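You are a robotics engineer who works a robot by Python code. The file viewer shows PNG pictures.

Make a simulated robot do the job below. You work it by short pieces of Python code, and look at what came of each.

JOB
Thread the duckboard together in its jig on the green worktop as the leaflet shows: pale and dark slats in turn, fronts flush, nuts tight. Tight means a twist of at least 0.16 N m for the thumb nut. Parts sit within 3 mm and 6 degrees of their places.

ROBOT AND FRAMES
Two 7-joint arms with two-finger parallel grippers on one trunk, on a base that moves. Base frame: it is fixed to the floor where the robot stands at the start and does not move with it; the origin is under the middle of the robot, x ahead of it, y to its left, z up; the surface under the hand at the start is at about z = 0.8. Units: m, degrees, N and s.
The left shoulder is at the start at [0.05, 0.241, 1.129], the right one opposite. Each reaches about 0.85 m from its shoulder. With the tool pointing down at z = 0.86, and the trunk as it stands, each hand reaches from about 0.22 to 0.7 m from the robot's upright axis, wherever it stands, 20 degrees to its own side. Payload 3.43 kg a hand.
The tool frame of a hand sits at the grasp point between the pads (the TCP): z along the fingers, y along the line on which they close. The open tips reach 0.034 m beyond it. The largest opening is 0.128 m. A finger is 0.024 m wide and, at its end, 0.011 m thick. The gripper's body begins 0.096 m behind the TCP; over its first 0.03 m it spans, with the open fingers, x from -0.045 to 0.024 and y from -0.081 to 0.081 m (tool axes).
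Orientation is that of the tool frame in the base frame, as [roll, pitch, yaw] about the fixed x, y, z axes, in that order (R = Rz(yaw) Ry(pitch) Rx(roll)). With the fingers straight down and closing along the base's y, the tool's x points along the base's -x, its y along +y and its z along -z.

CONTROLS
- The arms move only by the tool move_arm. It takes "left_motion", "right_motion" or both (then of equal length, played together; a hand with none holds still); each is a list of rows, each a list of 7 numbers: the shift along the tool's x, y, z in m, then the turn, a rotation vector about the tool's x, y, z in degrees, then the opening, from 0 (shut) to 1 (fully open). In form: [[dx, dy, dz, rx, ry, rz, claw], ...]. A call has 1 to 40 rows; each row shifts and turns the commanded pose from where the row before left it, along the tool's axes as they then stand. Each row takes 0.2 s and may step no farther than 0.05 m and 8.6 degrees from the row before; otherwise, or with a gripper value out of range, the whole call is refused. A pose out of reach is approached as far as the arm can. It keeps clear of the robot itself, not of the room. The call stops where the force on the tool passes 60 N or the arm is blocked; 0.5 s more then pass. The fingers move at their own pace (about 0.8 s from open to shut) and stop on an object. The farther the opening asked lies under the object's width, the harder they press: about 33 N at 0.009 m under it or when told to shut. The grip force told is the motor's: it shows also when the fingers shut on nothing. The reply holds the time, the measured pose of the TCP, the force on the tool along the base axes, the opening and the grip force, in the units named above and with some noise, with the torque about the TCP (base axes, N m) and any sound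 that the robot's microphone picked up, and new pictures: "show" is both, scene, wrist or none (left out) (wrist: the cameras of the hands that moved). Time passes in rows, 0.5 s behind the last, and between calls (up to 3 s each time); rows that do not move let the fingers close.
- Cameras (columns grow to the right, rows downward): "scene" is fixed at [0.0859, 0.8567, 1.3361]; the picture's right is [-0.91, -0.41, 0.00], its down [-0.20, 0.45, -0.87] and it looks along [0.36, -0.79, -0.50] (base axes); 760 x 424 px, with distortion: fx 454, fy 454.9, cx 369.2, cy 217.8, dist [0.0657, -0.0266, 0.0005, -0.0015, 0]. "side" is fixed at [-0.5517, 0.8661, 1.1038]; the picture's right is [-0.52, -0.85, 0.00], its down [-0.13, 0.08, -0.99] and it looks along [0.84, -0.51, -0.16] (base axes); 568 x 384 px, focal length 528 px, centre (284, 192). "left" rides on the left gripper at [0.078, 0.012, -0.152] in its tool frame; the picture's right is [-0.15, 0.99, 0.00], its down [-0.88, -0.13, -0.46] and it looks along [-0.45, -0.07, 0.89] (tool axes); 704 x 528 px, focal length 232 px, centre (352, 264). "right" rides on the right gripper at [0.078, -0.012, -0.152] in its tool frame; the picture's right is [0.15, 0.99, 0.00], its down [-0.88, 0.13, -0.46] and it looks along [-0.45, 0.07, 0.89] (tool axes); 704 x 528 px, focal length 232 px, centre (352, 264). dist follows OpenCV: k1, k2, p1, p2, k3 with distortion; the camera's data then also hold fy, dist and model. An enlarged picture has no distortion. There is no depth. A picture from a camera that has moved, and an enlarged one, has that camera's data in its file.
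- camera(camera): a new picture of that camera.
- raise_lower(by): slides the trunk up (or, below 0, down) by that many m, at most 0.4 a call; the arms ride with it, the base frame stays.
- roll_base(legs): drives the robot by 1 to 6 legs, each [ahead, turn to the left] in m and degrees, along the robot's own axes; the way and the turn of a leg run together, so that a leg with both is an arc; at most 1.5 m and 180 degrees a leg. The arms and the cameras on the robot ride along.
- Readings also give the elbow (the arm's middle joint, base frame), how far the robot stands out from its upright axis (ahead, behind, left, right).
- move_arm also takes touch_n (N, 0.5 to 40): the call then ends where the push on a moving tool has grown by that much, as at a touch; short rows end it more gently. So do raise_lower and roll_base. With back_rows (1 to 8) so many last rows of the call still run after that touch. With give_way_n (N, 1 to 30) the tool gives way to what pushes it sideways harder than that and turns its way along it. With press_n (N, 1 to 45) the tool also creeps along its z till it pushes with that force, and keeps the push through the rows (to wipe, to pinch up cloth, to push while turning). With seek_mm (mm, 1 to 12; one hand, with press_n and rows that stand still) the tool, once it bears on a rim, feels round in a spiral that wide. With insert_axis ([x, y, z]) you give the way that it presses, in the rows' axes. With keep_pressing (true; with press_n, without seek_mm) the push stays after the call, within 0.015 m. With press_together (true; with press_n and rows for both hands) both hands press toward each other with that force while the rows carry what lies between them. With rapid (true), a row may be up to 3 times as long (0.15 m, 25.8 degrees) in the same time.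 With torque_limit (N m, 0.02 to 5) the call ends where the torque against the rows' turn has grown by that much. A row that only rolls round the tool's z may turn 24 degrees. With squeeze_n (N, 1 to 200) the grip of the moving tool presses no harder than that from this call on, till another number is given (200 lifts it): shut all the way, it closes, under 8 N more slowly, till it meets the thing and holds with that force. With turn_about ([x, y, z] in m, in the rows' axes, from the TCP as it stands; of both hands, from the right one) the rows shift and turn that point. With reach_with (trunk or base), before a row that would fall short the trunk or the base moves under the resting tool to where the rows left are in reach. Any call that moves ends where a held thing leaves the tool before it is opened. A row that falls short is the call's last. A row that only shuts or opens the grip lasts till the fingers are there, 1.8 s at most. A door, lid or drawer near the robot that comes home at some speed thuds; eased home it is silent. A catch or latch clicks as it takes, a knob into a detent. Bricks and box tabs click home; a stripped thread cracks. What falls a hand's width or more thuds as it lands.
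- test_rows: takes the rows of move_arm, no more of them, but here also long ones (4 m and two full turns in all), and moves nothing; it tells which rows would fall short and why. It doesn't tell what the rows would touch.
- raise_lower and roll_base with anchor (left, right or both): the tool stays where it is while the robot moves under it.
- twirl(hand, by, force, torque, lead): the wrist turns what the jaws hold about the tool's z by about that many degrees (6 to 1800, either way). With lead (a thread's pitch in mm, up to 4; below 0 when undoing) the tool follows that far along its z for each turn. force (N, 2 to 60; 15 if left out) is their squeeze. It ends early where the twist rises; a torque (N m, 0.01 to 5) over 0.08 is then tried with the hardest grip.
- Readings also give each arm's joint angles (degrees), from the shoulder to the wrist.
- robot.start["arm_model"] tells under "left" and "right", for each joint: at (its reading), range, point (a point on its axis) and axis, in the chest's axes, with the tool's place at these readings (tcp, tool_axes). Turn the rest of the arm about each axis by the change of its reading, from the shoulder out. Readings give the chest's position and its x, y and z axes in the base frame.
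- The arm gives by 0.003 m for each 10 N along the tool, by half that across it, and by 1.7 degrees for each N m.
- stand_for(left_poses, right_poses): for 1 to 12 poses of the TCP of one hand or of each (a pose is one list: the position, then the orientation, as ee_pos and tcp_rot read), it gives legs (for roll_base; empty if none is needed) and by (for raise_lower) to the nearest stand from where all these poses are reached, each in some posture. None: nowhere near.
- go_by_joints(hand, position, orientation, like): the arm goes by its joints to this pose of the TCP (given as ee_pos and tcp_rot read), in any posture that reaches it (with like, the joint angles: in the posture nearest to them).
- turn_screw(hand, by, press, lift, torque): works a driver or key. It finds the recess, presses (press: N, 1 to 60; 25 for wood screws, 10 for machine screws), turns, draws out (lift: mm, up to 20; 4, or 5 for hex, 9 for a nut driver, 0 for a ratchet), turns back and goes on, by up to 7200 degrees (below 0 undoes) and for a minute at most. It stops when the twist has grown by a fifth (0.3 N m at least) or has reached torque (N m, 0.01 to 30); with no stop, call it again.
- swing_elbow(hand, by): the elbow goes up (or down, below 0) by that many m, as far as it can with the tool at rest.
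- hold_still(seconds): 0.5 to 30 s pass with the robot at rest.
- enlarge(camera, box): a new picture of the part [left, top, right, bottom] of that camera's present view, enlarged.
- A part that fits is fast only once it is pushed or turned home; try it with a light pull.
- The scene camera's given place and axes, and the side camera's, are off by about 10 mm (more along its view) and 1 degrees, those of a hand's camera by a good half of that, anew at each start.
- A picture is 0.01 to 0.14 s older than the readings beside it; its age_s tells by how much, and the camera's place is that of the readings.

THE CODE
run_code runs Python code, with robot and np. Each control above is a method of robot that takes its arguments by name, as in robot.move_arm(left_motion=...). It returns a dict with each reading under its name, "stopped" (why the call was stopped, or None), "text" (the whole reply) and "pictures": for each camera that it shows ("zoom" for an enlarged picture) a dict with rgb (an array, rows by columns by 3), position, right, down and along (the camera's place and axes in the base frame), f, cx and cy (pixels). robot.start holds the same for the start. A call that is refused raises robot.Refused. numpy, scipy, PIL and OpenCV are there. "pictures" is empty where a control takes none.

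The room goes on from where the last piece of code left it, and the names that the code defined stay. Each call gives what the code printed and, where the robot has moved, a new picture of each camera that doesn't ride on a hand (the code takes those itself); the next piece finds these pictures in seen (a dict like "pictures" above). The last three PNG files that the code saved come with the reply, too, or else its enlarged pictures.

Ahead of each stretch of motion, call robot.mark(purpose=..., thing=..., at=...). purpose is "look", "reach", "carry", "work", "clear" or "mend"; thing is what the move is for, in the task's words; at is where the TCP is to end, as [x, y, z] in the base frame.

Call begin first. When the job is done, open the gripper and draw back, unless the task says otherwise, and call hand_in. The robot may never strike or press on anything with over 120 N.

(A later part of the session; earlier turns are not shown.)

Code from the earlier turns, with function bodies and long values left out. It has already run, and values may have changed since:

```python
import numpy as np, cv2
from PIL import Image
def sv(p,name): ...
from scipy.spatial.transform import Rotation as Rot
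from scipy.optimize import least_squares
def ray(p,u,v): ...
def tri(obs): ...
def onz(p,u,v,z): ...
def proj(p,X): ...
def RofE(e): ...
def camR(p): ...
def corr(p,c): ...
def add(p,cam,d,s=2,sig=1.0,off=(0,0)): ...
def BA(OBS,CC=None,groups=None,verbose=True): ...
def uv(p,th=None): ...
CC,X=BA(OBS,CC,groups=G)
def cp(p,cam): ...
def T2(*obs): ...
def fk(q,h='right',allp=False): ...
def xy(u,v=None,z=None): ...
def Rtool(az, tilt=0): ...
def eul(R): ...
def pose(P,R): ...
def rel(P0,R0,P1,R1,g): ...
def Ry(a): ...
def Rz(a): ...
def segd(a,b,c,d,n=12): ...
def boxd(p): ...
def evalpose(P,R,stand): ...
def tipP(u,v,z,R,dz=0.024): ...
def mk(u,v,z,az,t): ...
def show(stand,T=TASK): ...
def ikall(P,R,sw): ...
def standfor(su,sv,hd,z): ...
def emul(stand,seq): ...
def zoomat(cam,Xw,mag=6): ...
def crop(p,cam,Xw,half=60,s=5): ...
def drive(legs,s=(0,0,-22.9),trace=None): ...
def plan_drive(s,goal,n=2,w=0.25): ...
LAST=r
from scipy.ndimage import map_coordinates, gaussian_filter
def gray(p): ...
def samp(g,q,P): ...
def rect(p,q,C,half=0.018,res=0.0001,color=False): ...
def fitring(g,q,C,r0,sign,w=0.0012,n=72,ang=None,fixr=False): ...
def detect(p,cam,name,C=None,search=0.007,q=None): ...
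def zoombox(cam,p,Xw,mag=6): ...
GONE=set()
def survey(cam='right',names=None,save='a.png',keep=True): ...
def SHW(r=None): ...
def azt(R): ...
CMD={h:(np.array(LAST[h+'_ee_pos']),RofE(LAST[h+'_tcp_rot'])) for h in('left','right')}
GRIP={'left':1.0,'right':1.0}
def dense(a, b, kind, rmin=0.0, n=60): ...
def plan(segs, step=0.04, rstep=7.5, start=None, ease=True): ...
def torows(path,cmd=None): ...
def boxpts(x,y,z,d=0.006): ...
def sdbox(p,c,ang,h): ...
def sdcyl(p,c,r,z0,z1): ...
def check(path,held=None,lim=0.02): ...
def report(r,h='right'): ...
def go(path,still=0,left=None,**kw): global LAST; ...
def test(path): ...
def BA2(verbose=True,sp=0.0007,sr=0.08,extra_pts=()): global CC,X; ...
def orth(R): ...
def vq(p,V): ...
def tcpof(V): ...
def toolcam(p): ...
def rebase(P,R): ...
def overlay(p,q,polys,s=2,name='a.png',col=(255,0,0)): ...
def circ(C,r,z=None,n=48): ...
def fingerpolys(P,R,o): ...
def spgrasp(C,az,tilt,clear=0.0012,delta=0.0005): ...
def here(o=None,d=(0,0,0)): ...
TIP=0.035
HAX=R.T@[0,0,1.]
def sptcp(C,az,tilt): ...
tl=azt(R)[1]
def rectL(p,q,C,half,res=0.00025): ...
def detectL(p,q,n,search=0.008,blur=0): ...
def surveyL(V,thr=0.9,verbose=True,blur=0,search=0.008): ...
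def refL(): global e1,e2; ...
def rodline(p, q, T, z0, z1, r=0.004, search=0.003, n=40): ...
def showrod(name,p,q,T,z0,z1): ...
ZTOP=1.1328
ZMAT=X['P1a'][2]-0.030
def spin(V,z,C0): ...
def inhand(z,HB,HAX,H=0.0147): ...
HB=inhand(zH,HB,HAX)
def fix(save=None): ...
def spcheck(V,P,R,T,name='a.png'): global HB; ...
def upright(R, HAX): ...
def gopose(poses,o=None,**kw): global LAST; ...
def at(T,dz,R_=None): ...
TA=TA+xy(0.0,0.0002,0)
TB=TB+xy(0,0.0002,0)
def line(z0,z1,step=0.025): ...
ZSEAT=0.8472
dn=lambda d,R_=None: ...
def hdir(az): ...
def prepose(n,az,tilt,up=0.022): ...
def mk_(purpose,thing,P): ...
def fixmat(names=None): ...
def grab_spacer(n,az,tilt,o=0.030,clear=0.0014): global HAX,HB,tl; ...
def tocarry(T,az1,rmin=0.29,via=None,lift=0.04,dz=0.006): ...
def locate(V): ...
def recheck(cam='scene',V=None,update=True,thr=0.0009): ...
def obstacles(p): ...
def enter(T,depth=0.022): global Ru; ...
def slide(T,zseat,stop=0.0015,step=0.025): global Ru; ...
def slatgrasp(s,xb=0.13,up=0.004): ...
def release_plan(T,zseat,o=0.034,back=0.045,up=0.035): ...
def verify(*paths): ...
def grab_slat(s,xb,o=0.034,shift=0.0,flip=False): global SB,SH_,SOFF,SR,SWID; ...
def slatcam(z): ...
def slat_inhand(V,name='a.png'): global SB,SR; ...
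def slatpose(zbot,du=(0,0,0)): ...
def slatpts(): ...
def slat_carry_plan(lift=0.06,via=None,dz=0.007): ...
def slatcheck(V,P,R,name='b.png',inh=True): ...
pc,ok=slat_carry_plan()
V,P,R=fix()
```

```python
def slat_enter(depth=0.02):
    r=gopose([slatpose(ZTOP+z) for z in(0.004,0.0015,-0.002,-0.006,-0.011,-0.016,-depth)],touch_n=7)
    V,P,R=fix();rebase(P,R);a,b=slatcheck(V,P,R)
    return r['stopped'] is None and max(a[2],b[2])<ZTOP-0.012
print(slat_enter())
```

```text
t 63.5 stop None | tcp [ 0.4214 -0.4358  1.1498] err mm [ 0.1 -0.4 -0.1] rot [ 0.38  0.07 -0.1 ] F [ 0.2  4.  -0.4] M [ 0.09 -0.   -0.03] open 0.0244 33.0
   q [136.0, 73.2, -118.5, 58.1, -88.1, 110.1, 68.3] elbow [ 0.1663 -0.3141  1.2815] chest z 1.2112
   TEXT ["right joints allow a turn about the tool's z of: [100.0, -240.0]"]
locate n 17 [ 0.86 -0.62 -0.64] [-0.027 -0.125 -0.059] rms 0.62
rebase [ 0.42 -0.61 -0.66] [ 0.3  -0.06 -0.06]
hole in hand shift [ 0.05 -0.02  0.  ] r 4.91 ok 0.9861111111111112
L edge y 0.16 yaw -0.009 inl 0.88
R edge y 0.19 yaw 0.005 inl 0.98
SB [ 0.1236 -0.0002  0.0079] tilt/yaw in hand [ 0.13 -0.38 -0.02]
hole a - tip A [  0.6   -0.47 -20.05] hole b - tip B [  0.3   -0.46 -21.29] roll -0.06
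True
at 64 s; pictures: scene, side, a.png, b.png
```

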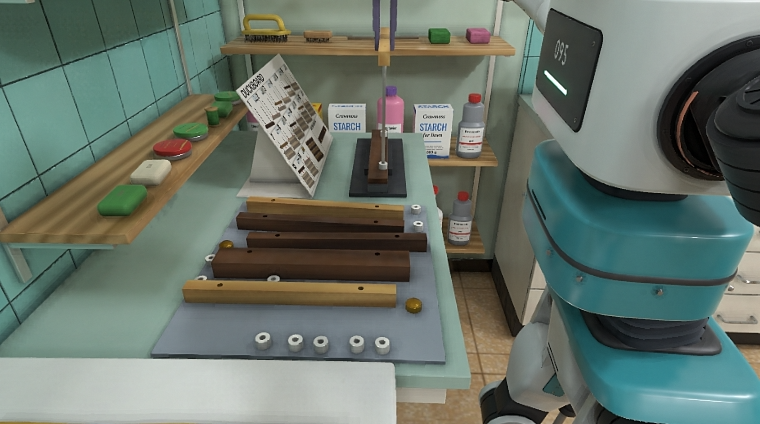

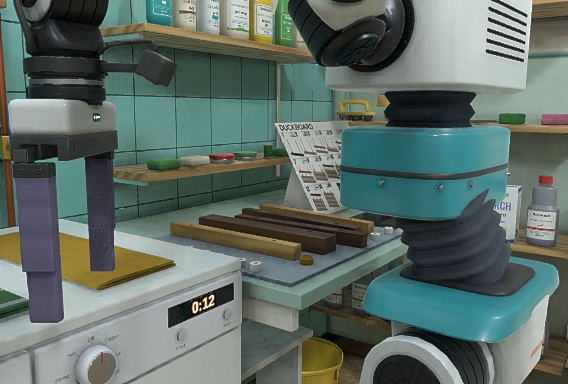

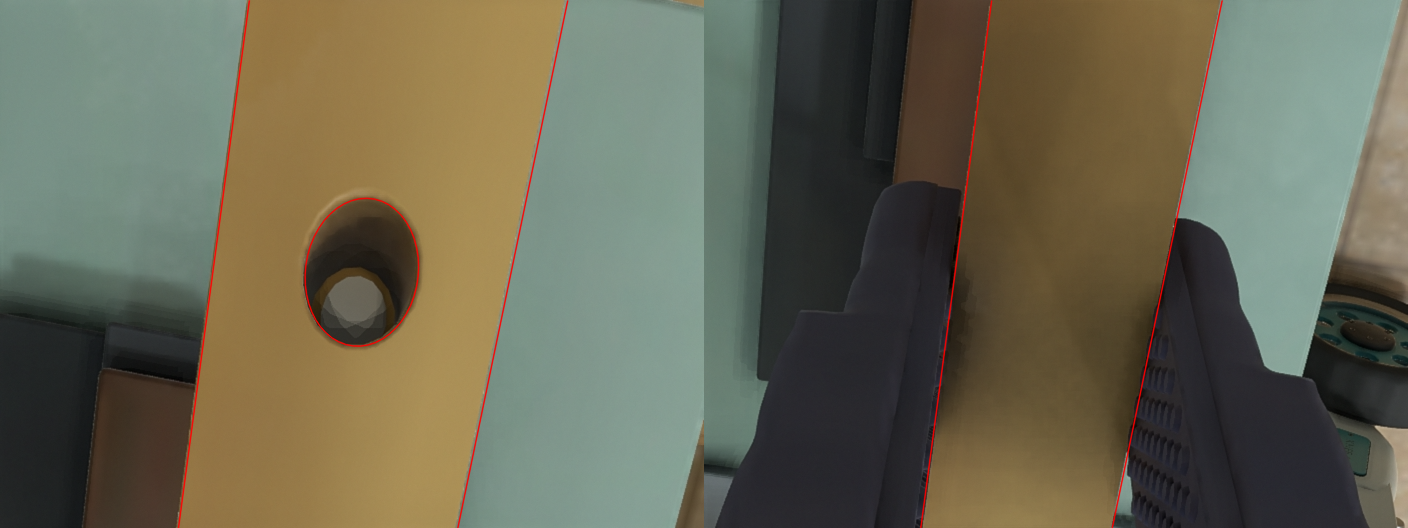

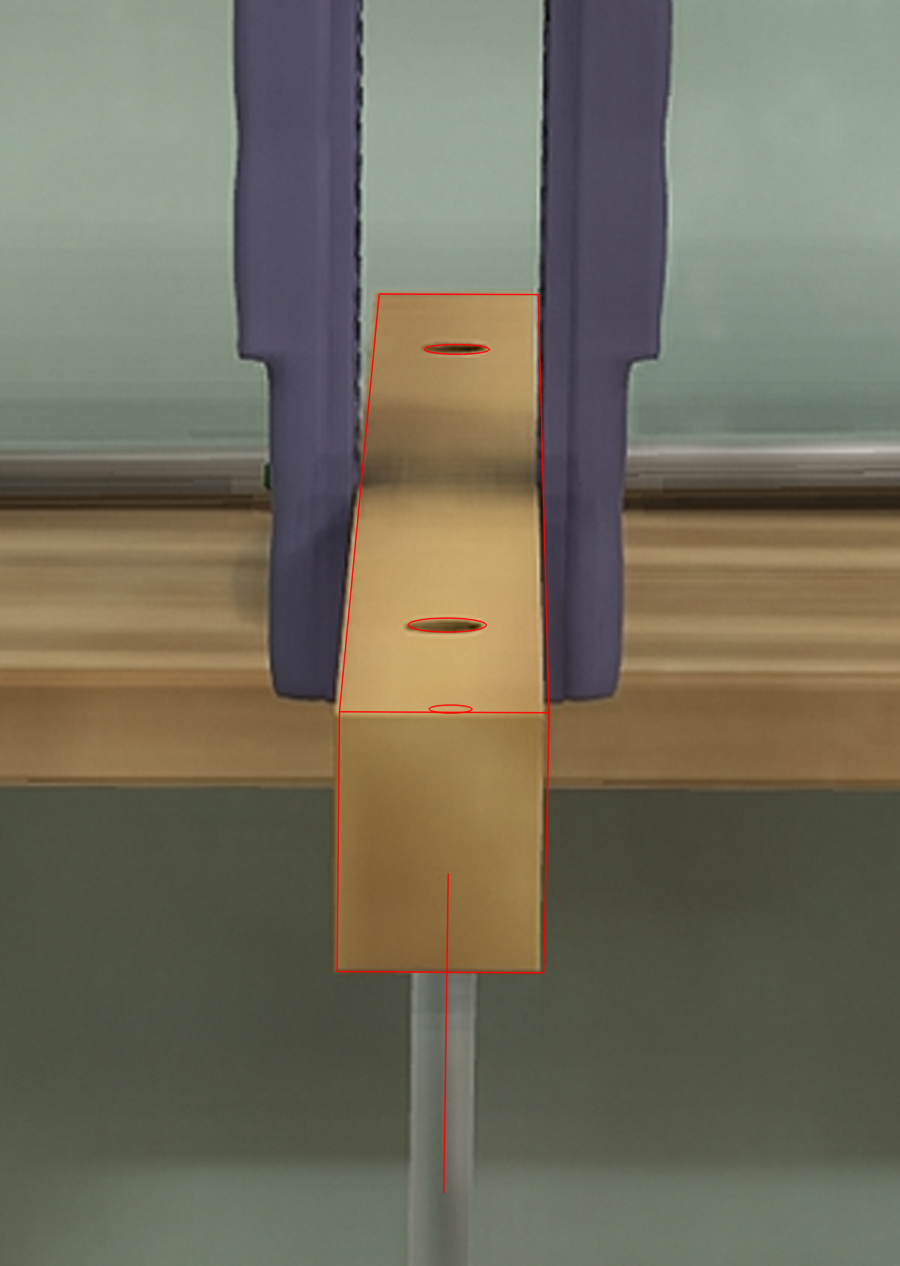

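```python
def rodA_scene(z0,z1):
    ps=robot.camera(camera='scene')['pictures']['scene'];zz=zoombox('scene',ps,np.r_[TA[:2],(z0+z1)/2]);return showrod('A scene',zz,cp(zz,'scene'),TA,z0,z1)
rodA_scene(1.05,1.09);rodA_scene(0.87,0.91)
def slat_slide(zseat,stop=0.002,step=0.022,du=(0,0,0)):
    P,R=CMD['right'];z0=(P+R@SB)[2]-SH_
    poses=[slatpose(z,du) for z in line(z0,zseat+stop,step)]
    pth=np.array([np.r_[p_,azt(r_),SWID] for p_,r_ in poses]);check(pth);assert verify(pth)
    r=gopose(poses,give_way_n=2)
    V,P,R=fix();rebase(P,R);a,b=slatcheck(V,P,R);print('gaps',(a[2]-zseat)*1000,(b[2]-zseat)*1000);sv(V['p0'],'c.png')
    return (a[2]+b[2])/2-zseat
gap=slat_slide(ZSEAT+0.015,du=xy(0,0.0003,0))
```

```text
A scene 1.05 1.09 off 0.52 dir [ 1.     -0.0012  0.    ] w 8.0 q 11.6
A scene 0.87 0.91 off 0.45 dir [ 1.     -0.0012  0.    ] w 8.06 q 40.7
rows 13 near: {'rB': (15.0, 8), 'stack': (19.0, 12), 'jig': (19.0, 12)}
every row is in reach | reach 0.523 0.547
t 66.6 stop None | tcp [ 0.4204 -0.4354  0.9019] err mm [-0.9 -0.3  0.6] rot [ 0.08  0.07 -0.01] F [ 0.9  2.2 -0.6] M [ 0.09 -0.04 -0.1 ] open 0.0244 32.2
   q [105.8, 80.6, -124.6, 67.9, -80.6, 73.6, 71.4] elbow [ 0.1561 -0.3216  1.2189] chest z 1.2112
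   TEXT ["right joints allow a turn about the tool's z of: [100.0, -240.0]"]
locate n 4 [1.25 0.23 0.37] [ 0.    -0.04   0.086] rms 0.48
rebase [-0.53 -0.97  0.05] [ 0.1  -0.01  0.06]
hole in hand shift [0.12 0.17 0.  ] r 5.22 ok 0.625
L edge y 0.19 yaw 0.002 inl 0.97
R edge y 0.18 yaw 0.007 inl 0.98
SB [ 0.1237 -0.0004  0.0079] tilt/yaw in hand [ 0.13 -0.38 -0.02]
hole a - tip A [  -0.49   -0.73 -268.35] hole b - tip B [  -0.22   -0.73 -268.77] roll -0.01
gaps 2.248955582295986 1.8288087531544983
at 67 s; pictures: scene, side, a.png, b.png, c.png
```

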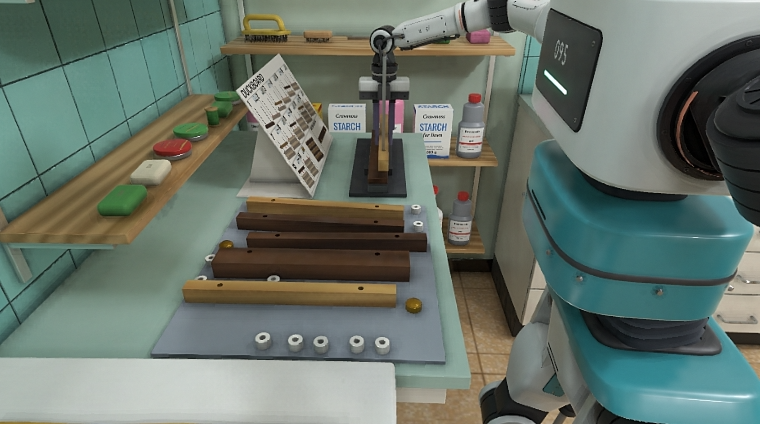

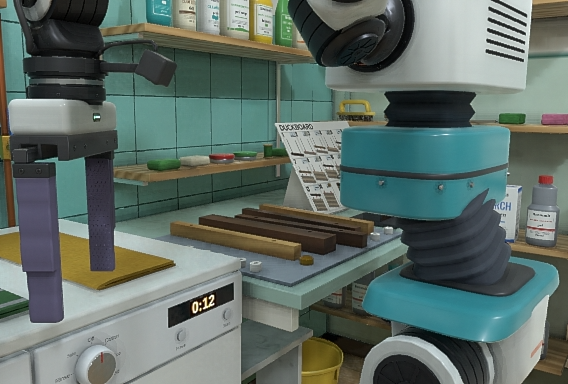

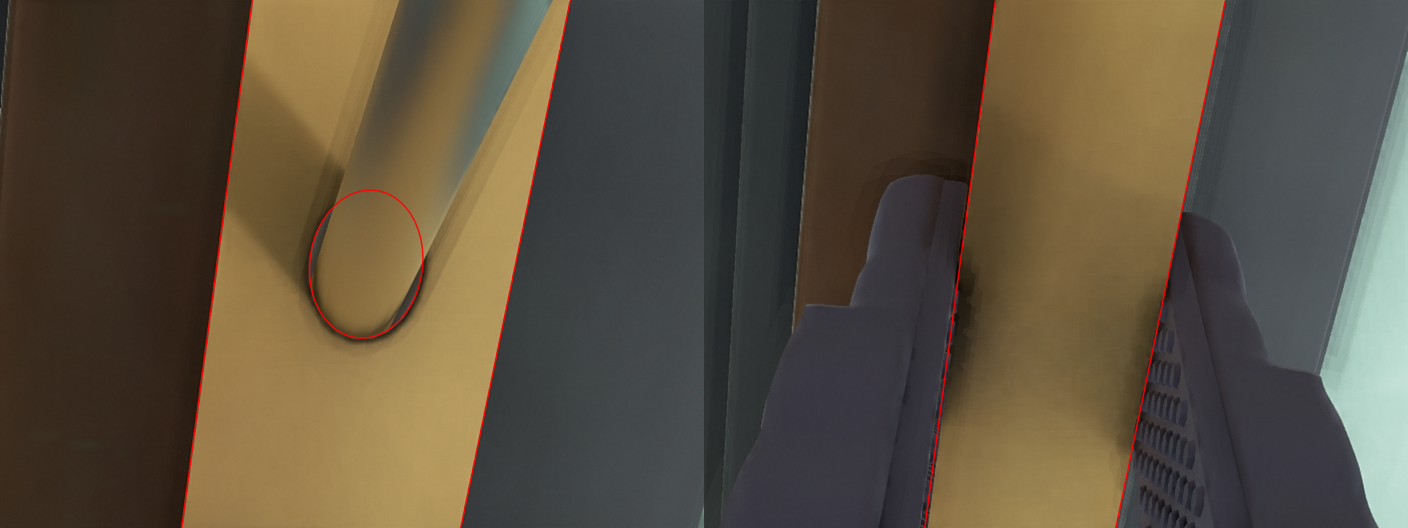

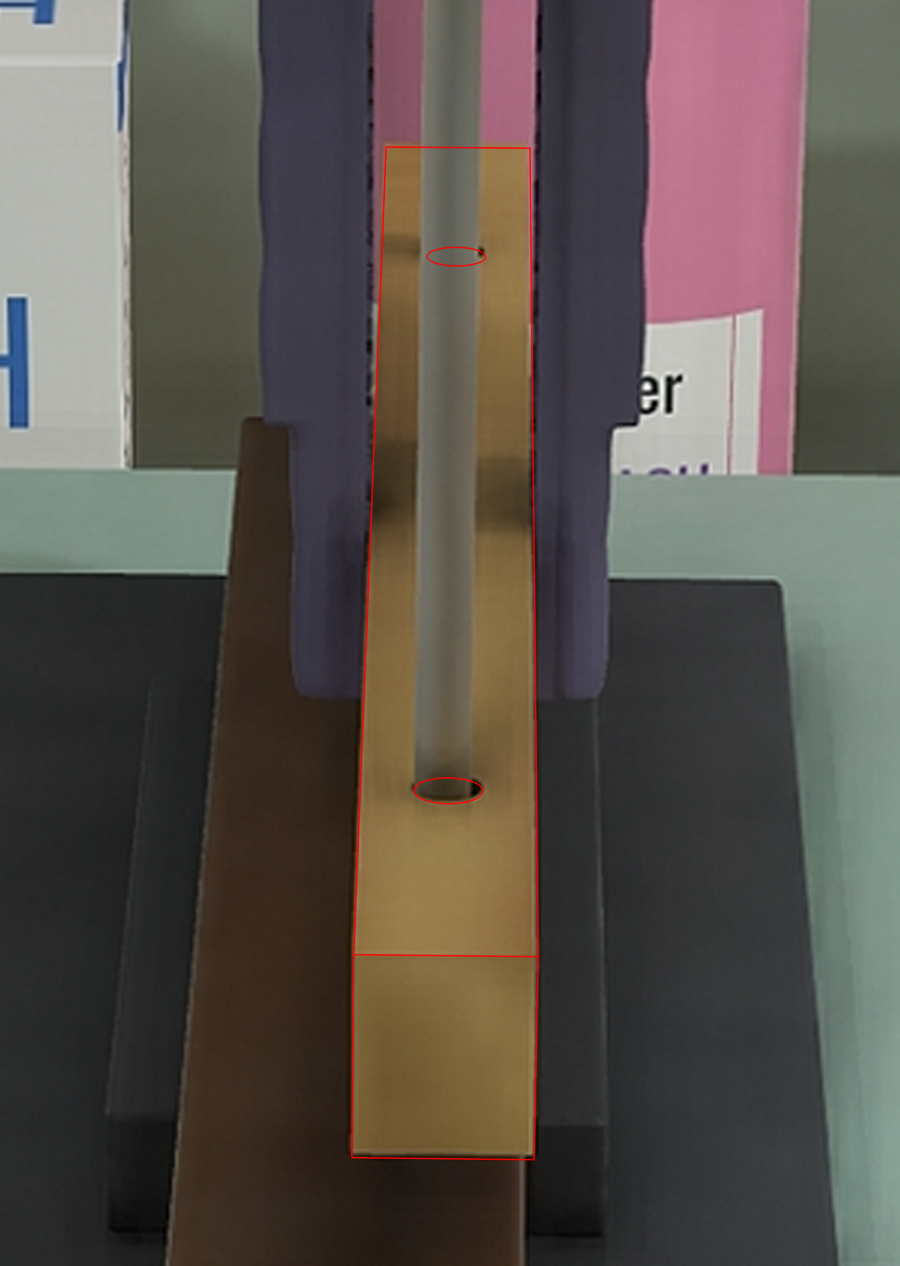

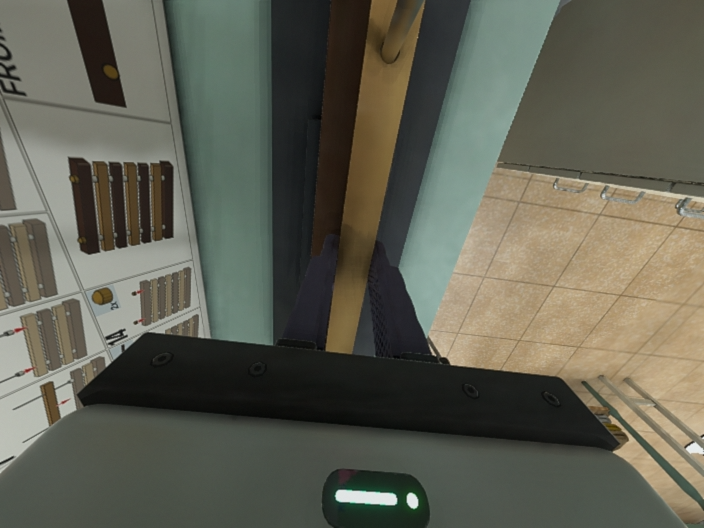

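```python
def stand_now():
    b=LAST['robot x, y, heading'];c=uv(LAST['chest position']);return (c[0],c[1],b[2]-22.9,c[2])
for n in('S5','S6','S7','S8','S9'):
    for az in(15,30,45,60,90):
        g=spgrasp(np.r_[X[n][:2],ZMAT],az,40);q,o=evalpose(g,Rtool(az,40),stand_now())
        print(n,az,np.round(q[6,3:]).astype(int),np.round(q[7,4]),end=' | ')
    print()
def stepopen(p,o0,o1,k):
    p=p.copy();p[:k,5]=o0;p[k:,5]=o1;return p
def slat_release_plan(zseat,o):
    Pd,Rd=slatpose(zseat+0.0002,xy(0.0003,0.0003,0));az0,t0=azt(Rd);B=Pd+[0,0,0.045]
    pb=plan([(B,az0,t0,o,'lin')],start=(Pd,az0,t0,o),step=0.03)
    return np.vstack([np.r_[Pd,az0,t0,0],np.r_[Pd,az0,t0,o],pb]),(B,az0,t0,o)
def from_slat(s0,pre,az,tilt,o):
    B=s0[0];z=B[2]
    p=plan([(xy(0.315,-0.425,z+0.01),-85,0,None,'lin'),(xy(0.335,-0.20,max(z-0.01,0.93)),-20,12,None,'arc',0.27),(pre+[0,0,0.03],az,tilt,None,'arc',0.28),(pre,az,tilt,None,'lin',0,0.6)],start=s0,step=0.042,rstep=7.8)
    return stepopen(p,s0[3],o,len(p)//2)
STACK=ZSEAT+0.045
prel,s0=slat_release_plan(ZSEAT+0.015,0.035)
g,pre=prepose('S5',90,40,0.02)
p7=from_slat(s0,pre,90,40,0.027);check(prel);check(p7,lim=0.04);check(np.array([np.r_[pre,90,40,0.027],np.r_[g,90,40,0.027]]));print(verify(prel,p7))
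print(np.array([np.r_[uv(w),w[3:5],np.linalg.norm(w[:3]-0.236*Rtool(w[3],w[4])[:,2]-SHW())] for w in p7]))
```

```text
S5 15 [ 120 -149   81  129] -146.0 | S5 30 [ 124 -160   71  116] -158.0 | S5 45 [ 125 -166   57  100] -167.0 | S5 60 [ 123 -164   40   80] -170.0 | S5 90 [110 -99  19  -9] -99.0 | 
S6 15 [ 116 -150   76  123] -147.0 | S6 30 [ 119 -158   65  109] -158.0 | S6 45 [ 120 -162   50   93] -165.0 | S6 60 [ 116 -156   34   71] -164.0 | S6 90 [102 -80  21 -29] -66.0 | 
S7 15 [ 108 -149   69  114] -146.0 | S7 30 [ 111 -155   57  101] -155.0 | S7 45 [ 110 -155   42   83] -158.0 | S7 60 [ 106 -143   27   57] -152.0 | S7 90 [ 89 -60  26 -50] -43.0 | 
S8 15 [ 102 -147   64  108] -144.0 | S8 30 [ 104 -151   51   94] -152.0 | S8 45 [ 103 -149   37   75] -153.0 | S8 60 [  98 -130   23   42] -137.0 | S8 90 [ 79 -50  31 -61] -34.0 | 
S9 15 [  93 -144   57  100] -141.0 | S9 30 [  95 -146   44   85] -146.0 | S9 45 [  92 -138   30   62] -141.0 | S9 60 [  87 -107   20   18] -106.0 | S9 90 [ 63 -41  39 -72] -27.0 | 
rows 5 near: {'rB': (15.2, 0), 'stack': (-1.6, 0), 'jig': (17.2, 0)}
rows 28 near: {'rB': (16.3, 0), 'stack': (19.2, 0), 'rA': (-1.3, 8), 'D1': (35.1, 18), 'D2': (31.2, 19), 'W': (21.6, 21), 'P2': (23.9, 23), 'S5': (6.7, 27), 'S6': (6.5, 27), 'washer': (35.6, 27), 'mat': (21.2, 27)}
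rows 2 near: {'S5': (2.5, 1), 'S6': (2.0, 1), 'mat': (1.2, 1)}
every row is in reach | reach 0.255 0.528
True
[[  0.4007  -0.433    0.9464 -89.1832   0.3068   0.5098]
 [  0.3593  -0.4291   0.9503 -87.1613   0.1585   0.4842]
 [  0.325   -0.4221   0.9532 -84.2988   0.2435   0.4606]
 [  0.3206  -0.4016   0.9518 -77.8918   1.3123   0.4363]
 [  0.3259  -0.3765   0.9491 -70.2574   2.7217   0.4116]
 [  0.3305  -0.3511   0.9464 -62.623    4.1311   0.387 ]
 [  0.3342  -0.3253   0.944  -54.9886   5.5406   0.3624]
 [  0.3368  -0.299    0.9417 -47.3542   6.95     0.3378]
 [  0.3383  -0.2721   0.9395 -39.7198   8.3594   0.3134]
 [  0.3383  -0.2447   0.9374 -32.0855   9.7688   0.2891]
 [  0.3369  -0.2167   0.9355 -24.4519  11.182    0.2651]
 [  0.3469  -0.1944   0.9325 -16.8666  12.8155   0.2547]
 [  0.3715  -0.1773   0.9282  -9.3394  14.7136   0.2607]
 [  0.3957  -0.157    0.9241  -1.8159  16.6287   0.2678]
 [  0.418   -0.1332   0.9202   5.7076  18.5438   0.2751]
 [  0.4378  -0.106    0.9165  13.2311  20.4588   0.2824]
 [  0.4546  -0.0759   0.9131  20.7547  22.3739   0.2897]
 [  0.468   -0.0432   0.91    28.2782  24.289    0.2972]
 [  0.4776  -0.0085   0.9071  35.8017  26.2041   0.3047]
 [  0.4832   0.0279   0.9044  43.3252  28.1191   0.3122]
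 [  0.4844   0.0652   0.902   50.8487  30.0342   0.3199]
 [  0.4812   0.103    0.8998  58.3722  31.9493   0.3275]
 [  0.4735   0.1405   0.8978  65.8957  33.8644   0.3353]
 [  0.4614   0.1773   0.896   73.4192  35.7794   0.343 ]
 [  0.445    0.2126   0.8945  80.9427  37.6945   0.3508]
 [  0.4268   0.243    0.8909  87.7516  39.4277   0.359 ]
 [  0.4202   0.2527   0.8729  90.      40.       0.3688]
 [  0.4202   0.2527   0.8629  90.      40.       0.3731]]
at 67 s; pictures: scene, side
```

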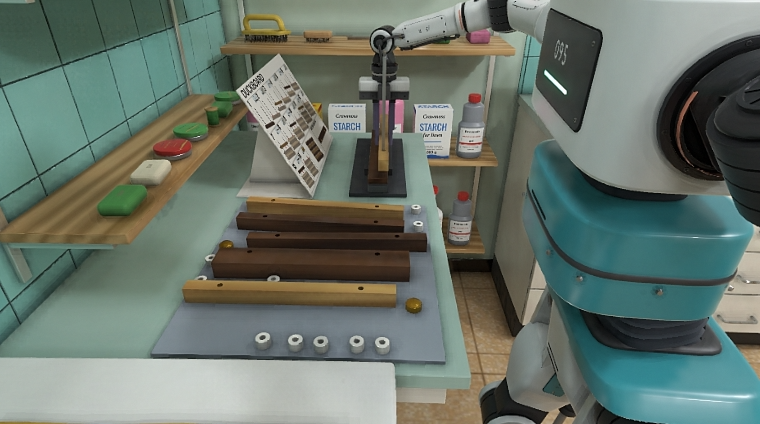

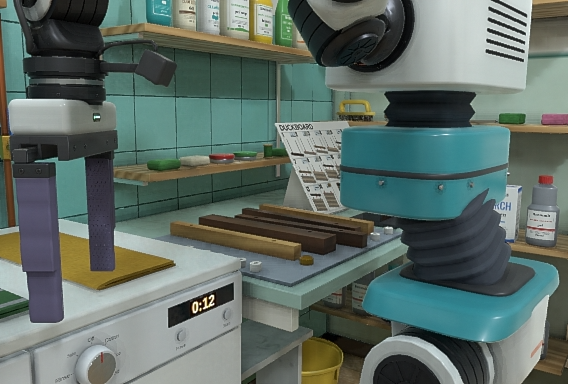

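```python
def from_slat(s0,pre,az,tilt,o,via3=None,mode='arc'):
    B=s0[0];z=max(B[2]+0.005,1.07)
    via3=via3 or (xy(0.41,-0.13,z-0.045),-10,min(15,tilt),None,'lin')
    p=plan([(xy(0.375,-0.42,z),-87,0,None,'lin'),(xy(0.352,-0.28,z+0.003),-55,min(3,tilt),None,'lin'),via3,(pre+[0,0,0.035],az,tilt,None,mode,0.28),(pre,az,tilt,None,'lin',0,0.6)],start=s0,step=0.042,rstep=7.8)
    return stepopen(p,s0[3],o,len(p)//2)
p7=from_slat(s0,pre,90,40,0.027);check(p7,lim=0.045);print(verify(prel,p7))
print(np.array([np.r_[uv(w),w[3:5],np.linalg.norm(w[:3]-0.236*Rtool(w[3],w[4])[:,2]-SHW())] for w in p7])[:14])
```

```text
rows 30 near: {'rB': (16.4, 0), 'stack': (36.1, 0), 'rA': (23.1, 6), 'S5': (6.7, 29), 'S6': (6.5, 29), 'washer': (35.6, 29), 'mat': (21.2, 29)}
every row is in reach | reach 0.269 0.528
True
[[  0.4145  -0.4327   0.9634 -89.7133   0.3236   0.5168]
 [  0.4005  -0.4282   1.0012 -88.7516   0.2089   0.5059]
 [  0.3865  -0.4237   1.039  -87.7899   0.0942   0.498 ]
 [  0.375   -0.411    1.0661 -84.9453   0.215    0.4851]
 [  0.3686  -0.3813   1.0708 -78.1623   0.8285   0.4563]
 [  0.3633  -0.3485   1.0715 -70.6646   1.5314   0.4248]
 [  0.3579  -0.3157   1.0722 -63.1669   2.2344   0.3939]
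 [  0.3546  -0.2842   1.0717 -55.7016   3.1183   0.365 ]
 [  0.3605  -0.2579   1.0659 -48.3731   4.7672   0.3426]
 [  0.3699  -0.2337   1.0582 -41.0967   6.7075   0.3238]
 [  0.3793  -0.2094   1.0504 -33.8204   8.6479   0.3068]
 [  0.3887  -0.1851   1.0426 -26.544   10.5883   0.2919]
 [  0.3981  -0.1609   1.0349 -19.2676  12.5286   0.2792]
 [  0.4081  -0.1371   1.0269 -11.989   14.4603   0.2698]]
at 67 s; pictures: scene, side
```

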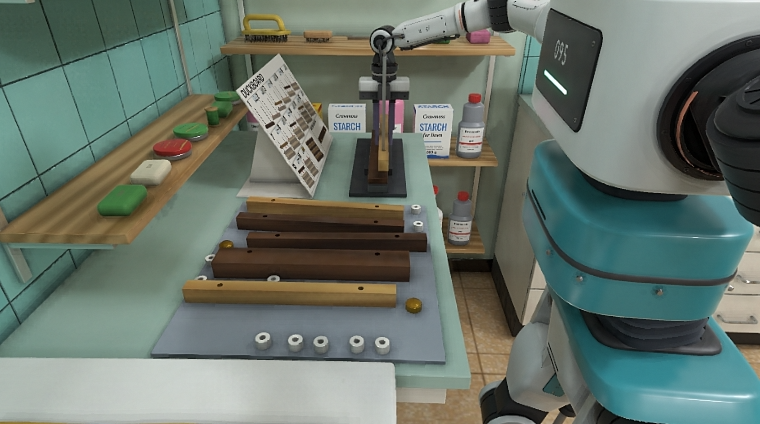

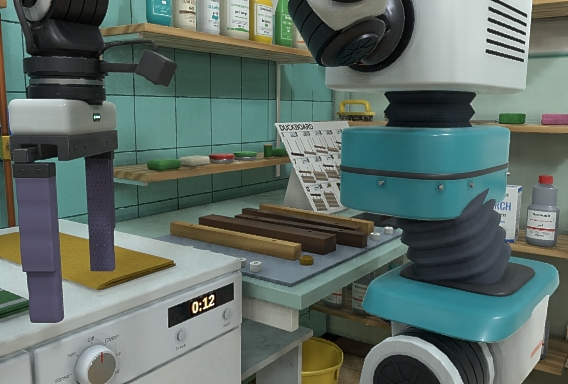

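```python
def from_slat(s0,pre,az,tilt,o,via3=None,mode='arc'):
    B=s0[0];z=max(B[2]+0.005,1.08)
    via3=via3 or (xy(0.41,-0.13,z-0.05),-10,min(15,tilt),None,'lin')
    p=plan([(xy(0.375,-0.42,z),-87,0,None,'lin'),(xy(0.352,-0.28,z+0.003),-55,min(3,tilt),None,'lin'),via3,(pre+[0,0,0.035],az,tilt,None,mode,0.28),(pre,az,tilt,None,'lin',0,0.6)],start=s0,step=0.042,rstep=7.8)
    return stepopen(p,s0[3],o,len(p)//2)
p7=from_slat(s0,pre,90,40,0.027);check(p7,lim=0.045);assert verify(prel,p7)
mk_('clear','pale slat',s0[0]);r=go(prel)
mk_('reach','spacer',g);r=go(p7)
V,P,R=fixmat();rebase(P,R);sv(V['p0'],'a.png')
def jigview(name='b.png',mag=3.2):
    ps=robot.camera(camera='scene')['pictures']['scene'];sv(zoombox('scene',ps,np.r_[TA[:2],0.96],mag),name)
jigview()
```

```text
rows 30 near: {'rB': (16.3, 0), 'stack': (36.4, 0), 'rA': (23.7, 6), 'S5': (6.7, 29), 'S6': (6.5, 29), 'washer': (35.6, 29), 'mat': (21.2, 29)}
every row is in reach | reach 0.269 0.528
t 68.2 stop None | tcp [ 0.4206 -0.4371  0.9455] err mm [-0.9 -2.2  1. ] rot [ 0.08  0.2  -0.01] F [ 0.4 -0.2 -0.3] M [ 0.   -0.02 -0.02] open 0.0357 0.0
   q [110.7, 82.2, -120.7, 69.3, -84.1, 81.6, 72.2] elbow [ 0.1476 -0.3213  1.2211] chest z 1.2112
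   TEXT ["right joints allow a turn about the tool's z of: [100.0, -240.0]"]
t 74.7 stop None | tcp [0.4189 0.2507 0.8614] err mm [-1.4 -2.  -1.5] rot [0.   0.38 0.02] F [ 0.5  0.3 -0.4] M [ 0.   -0.02 -0.01] open 0.0274 0.1
   q [86.1, 27.8, -118.9, 112.5, -98.0, 23.7, -10.9] elbow [ 0.3806 -0.1663  1.1825] chest z 1.211
   TEXT ["right joints allow a turn about the tool's z of: [190.0, -240.0]"]
['S5', 'S7', 'S8', 'S9', 'P2b']
locate n 5 [0.8  0.26 0.47] [ 0.055 -0.01   0.018] rms 0.58
rebase [-0.58 -1.62 -1.24] [0.05 0.41 0.08]
at 75 s; pictures: scene, side, a.png, b.png
```

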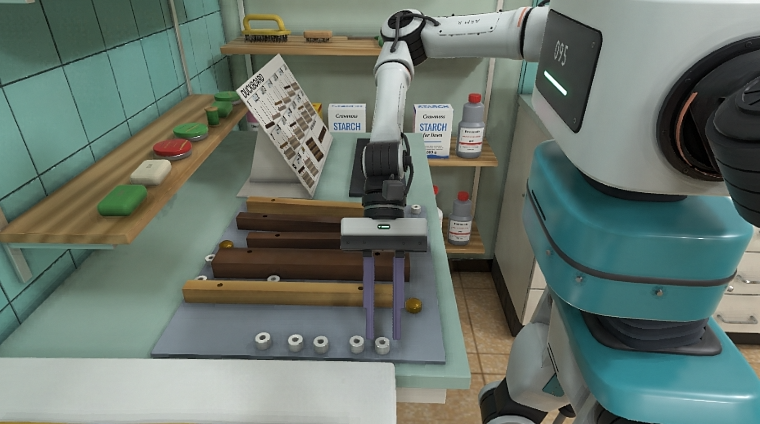

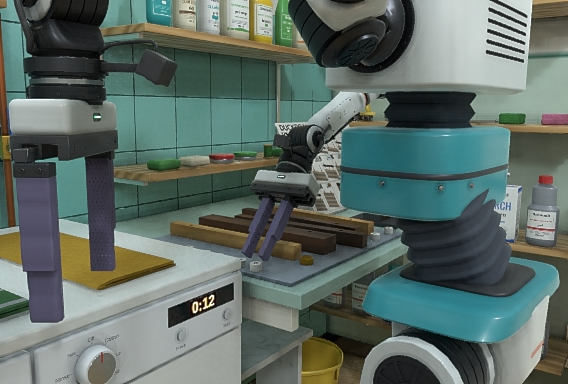

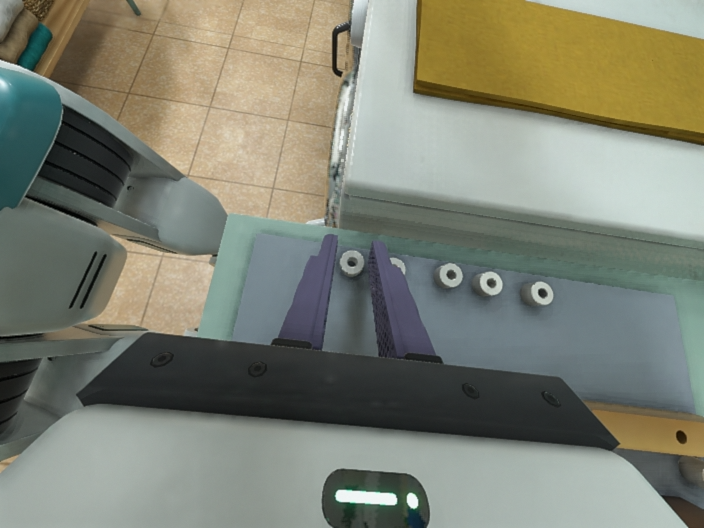

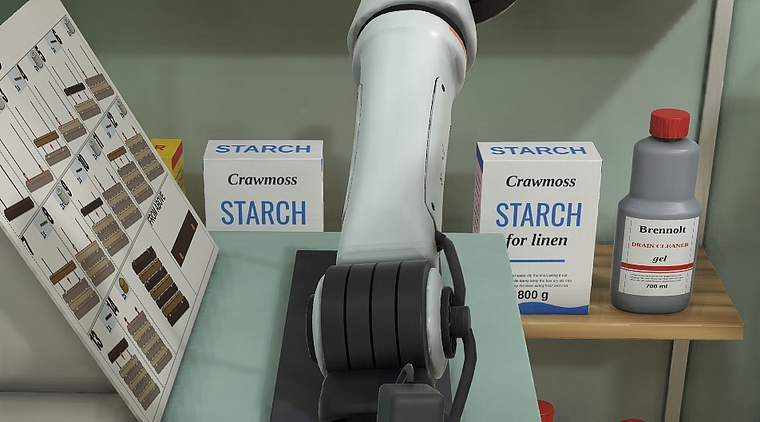

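```python
def grab_spacer(n,az,tilt,clear=0.0014,delta=0.001,tight=False,shift=(0,0,0)):
    global HB,HAX,tl
    g=spgrasp(np.r_[X[n][:2],ZMAT],az,tilt,clear=clear,delta=delta)+np.array(shift);R_=Rtool(az,tilt);P=CMD['right'][0];h=P[2]-g[2];o=GRIP['right']*0.128
    ps_=[(g+[0,0,h*0.78],R_),(g+[0,0,h*0.45],R_),(g+[0,0,h*0.15],R_),(g,R_)]
    check(np.array([np.r_[p_,az,tilt,o] for p_,_ in ps_]))
    if tight:
        r=gopose(ps_,touch_n=6)
        if r['stopped']: return False
        r=gopose([(g,R_)],o=0)
    else: r=gopose(ps_+[(g,R_)],o=[o]*4+[0])
    GONE.add(n)
    V,P,R=fixmat();rebase(P,R)
    z=zoombox('right',V['p0'],X[n]);d=detect(z,'right',n,q=vq(z,V),search=0.004)
    print('moved by',np.round(uv(d['C']-X[n])*1000,2),'ok',d['ok'],'corner over mat',round(((P+R@[-0.012,0,TIP])[2]-ZMAT)*1000,1))
    HB=R.T@(np.r_[d['C'][:2],ZMAT]-P);HAX=R.T@[0,0,1.];tl=azt(R)[1];HB=inhand(z,HB,HAX);print('HB',HB)
    C=P+R@HB;overlay(z,vq(z,V),[circ(C,.011,C[2]+0.0005),circ(C,.011,C[2]+0.0145),circ(C,.005,C[2]+0.015)],1,'a.png')
    return 0.018<r['right_opening']<0.023
if grab_spacer('S5',90,40,tight=True):
    recheck();pc,ok=tocarry(TA+xy(0.002,0,0),-20,lift=0.05)
```

```text
rows 4 near: {'S5': (2.5, 3), 'S6': (2.0, 3), 'mat': (1.4, 3)}
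t 75.9 stop None | tcp [0.4197 0.2516 0.843 ] err mm [-0.5 -0.6 -0.1] rot [-0.   0.   0.1] F [0.8 0.  0. ] M [ 0.01 -0.   -0.02] open 0.0274 0.0
   q [83.6, 26.9, -119.6, 110.2, -100.7, 22.5, -10.7] elbow [ 0.3809 -0.1621  1.1705] chest z 1.211
   TEXT ["right joints allow a turn about the tool's z of: [190.0, -240.0]"]
t 76.7 stop None | tcp [0.4197 0.2504 0.8432] err mm [-0.5 -1.8  0.1] rot [-0.   0.   0.1] F [ 0.3 -1.9  1.7] M [-0.01 -0.04  0.  ] open 0.0208 33.1
   q [83.6, 27.0, -119.5, 110.5, -101.1, 22.6, -10.2] elbow [ 0.3795 -0.1605  1.171 ] chest z 1.211
   TEXT ["right joints allow a turn about the tool's z of: [190.0, -240.0]"]
['S7', 'S8', 'S9']
locate n 3 [-0.04  0.74  0.48] [ 0.004 -0.024  0.029] rms 0.2
rebase [ 0.48 -0.12  0.43] [-0.03 -0.04  0.04]
moved by [0.1  0.32 0.  ] ok 0.75 corner over mat 1.8
in-hand shift 0.3 0.0 score 2.21
HB [-0.0123 -0.0004  0.0371]
{'S2': [0.1, 0.1], 'S6': [0.0, -0.0], 'S7': [0.0, 0.1], 'S8': [0.0, -0.0], 'S9': [0.0, 0.1], 'S10': [0.1, -0.1], 'P1b': [0.1, 0.1], 'D1b': [0.0, -0.0], 'D2b': [0.0, -0.0], 'Wb': [0.0, -0.0], 'P2a': [-0.1, 0.0], 'P2b': [-0.0, 0.0]}
rows 22 near: {'S6': (7.3, 0), 'rA': (10.2, 21)}
every row is in reach
reach 0.28 0.373
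at 77 s; pictures: scene, side, a.png
```

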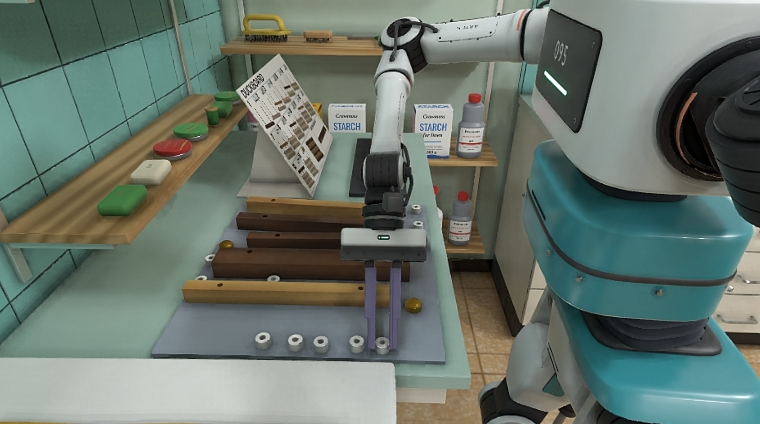

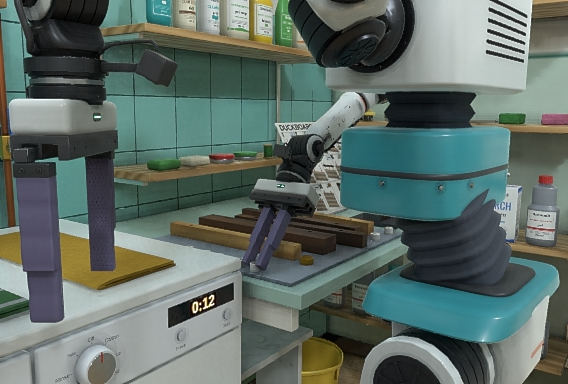

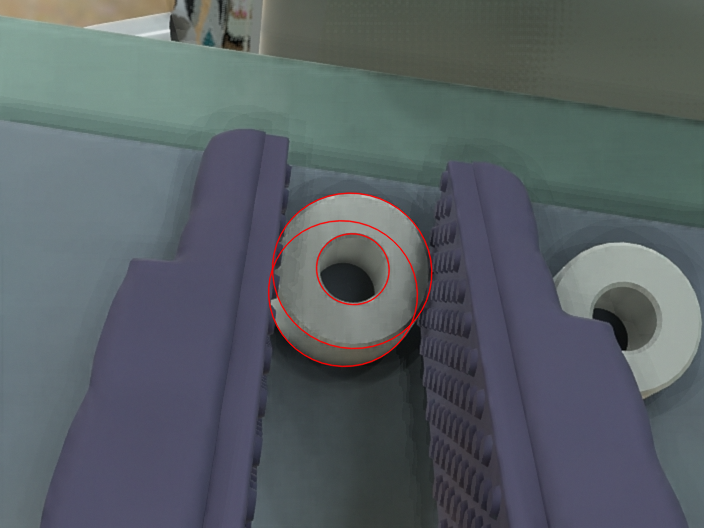

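```python
def update_rods(V,which='AB'):
    global TA,TB
    A=[];b=[]
    def addc(k,o,w=1):
        if o is None or o[3]<4 or abs(o[2]-0.008)>0.0004: return
        m=uv(o[1]);A.append(np.array([m[0]*(k==0),m[0]*(k==1),m[1]])*w);b.append(o[0]*w)
    ps=robot.camera(camera='scene')['pictures']['scene'];z0=max(STACK+0.02,1.06);z1=1.112
    zz=zoombox('scene',ps,np.r_[TA[:2],1.09]);addc(0,showrod('A scene',zz,cp(zz,'scene'),TA,z0,z1))
    P,R=tcpof(V)
    for k,T in enumerate((TA,TB)):
        under=np.linalg.norm((P-T)[:2])<0.04
        za,zb=(max(STACK+0.005,1.0),1.08) if under else (z0,z1)
        if zb-za<0.01: continue
        z=zoombox('right',V['p0'],np.r_[T[:2],(za+zb)/2])
        if z is not None: addc(k,showrod('AB'[k]+' hand',z,vq(z,V),T,za,zb))
    A+=list(np.eye(3)*0.2);b+=[0,0,0];x=np.linalg.lstsq(np.array(A),np.array(b),rcond=None)[0]
    TA=TA+xy(x[0],x[2],0);TB=TB+xy(x[1],x[2],0);X['rA'][:2]=TA[:2];X['rB'][:2]=TB[:2];print('rods shift',np.round(x*1000,2),uv(TA),uv(TB))
def thread_spacer(pc,k,zseat):
    T=(TA,TB)[k];P,R=CMD['right']
    mk_('carry','spacer',sptcp(np.r_[T[:2],zseat],pc[-1][3],tl))
    r=go(pc)
    if r['stopped'] or r['right_opening']<0.017: return False
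    V,P,R=fix();rebase(P,R);update_rods(V);T=(TA,TB)[k];C=spcheck(V,P,R,T)
    if len(V['obs'])<8 or np.linalg.norm((C-T)[:2])>0.006 or not 0.002<(C-T)[2]<0.012: return False
    if not enter(T): return False
    gap=slide(T,zseat);print('gap',gap);return -0.001<gap<0.004
assert ok
print(thread_spacer(pc,0,ZSEAT+0.045))
```

```text
t 81.6 stop None | tcp [ 0.4078 -0.3136  1.1781] err mm [-2.3  0.8  2.9] rot [ 0.09  0.04 -0.04] F [ 0.3 -0.2  0.7] M [ 0.05 -0.01  0.01] open 0.0208 33.2
   q [134.0, 106.2, -93.1, 123.0, -99.9, 95.3, 28.6] elbow [ 0.0368 -0.3138  1.1665] chest z 1.2122
   TEXT ["right joints allow a turn about the tool's z of: [140.0, -200.0]"]
locate n 24 [-0.12  0.27 -0.51] [ 0.02  -0.059  0.066] rms 0.44
rebase [-3.48  0.64  1.93] [ 0.05 -0.04  0.01]
A scene 1.06 1.112 off 0.34 dir [ 1.     -0.0012  0.    ] w 8.16 q 19.8
A hand 1.0 1.08 off 0.56 dir [0.5578 0.83   0.    ] w 8.08 q 24.7
B hand 1.06 1.112 off -0.03 dir [0.9882 0.1535 0.    ] w 8.02 q 33.1
rods shift [ 0.34 -0.09  0.42] [ 0.4222 -0.3186  1.1328] [ 0.421  -0.5586  1.1328]
in-hand shift 0.1 0.1 score 2.36
spacer - tip mm [-1.92  0.19  7.93] axis [-0.05 -0.09]
rod 1.0 1.08 off 0.02 dir [0.549  0.8358 0.    ] w 8.08 q 24.8
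t 83.5 stop None | tcp [ 0.4091 -0.3155  1.1463] err mm [ 0.4 -1.6 -0.9] rot [-0.3  -0.04 -0.06] F [-1.1 -0.8  0. ] M [-0.01  0.07 -0.03] open 0.0208 32.5
   q [130.8, 109.6, -95.9, 125.8, -102.9, 90.0, 28.7] elbow [ 0.024  -0.3082  1.1543] chest z 1.2122
   TEXT ["right joints allow a turn about the tool's z of: [140.0, -200.0]"]
locate n 25 [ 0.92  1.23 -0.17] [-0.07  -0.053  0.025] rms 0.56
rebase [ 0.66  0.26 -1.03] [-0.39 -0.09  0.03]
in-hand shift 0.0 0.0 score 2.26
spacer - tip mm [  0.72   0.02 -22.98] axis [-0.09  0.39]
rod 1.0 1.08 off 0.09 dir [0.5918 0.8061 0.    ] w 8.06 q 14.1
rows 10 near: {'rA': (6.7, 0), 'stack': (3.3, 9)}
t 85.9 stop None | tcp [ 0.4077 -0.3126  0.9299] err mm [-0.9  1.4 -0.2] rot [ 0.28 -0.03  0.06] F [-0.7 -0.  -0.6] M [ 0.02 -0.02  0.  ] open 0.0208 33.1
   q [115.4, 119.8, -127.6, 126.6, -131.3, 51.0, 36.4] elbow [-0.0324 -0.2819  1.1414] chest z 1.2122
   TEXT ["right joints allow a turn about the tool's z of: [160.0, -270.0]"]
locate n 13 [1.02 1.11 0.54] [-0.044 -0.031  0.022] rms 0.91
rebase [ 0.48  0.37 -0.54] [ 0.17 -0.09  0.04]
in-hand shift 0.0 -0.1 score 2.31
spacer - tip mm [0.57 0.59 0.96] axis [-0.09 -0.17]
gap 0.0009633114258572606
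True
at 86 s; pictures: scene, side, a.png, b.png
```

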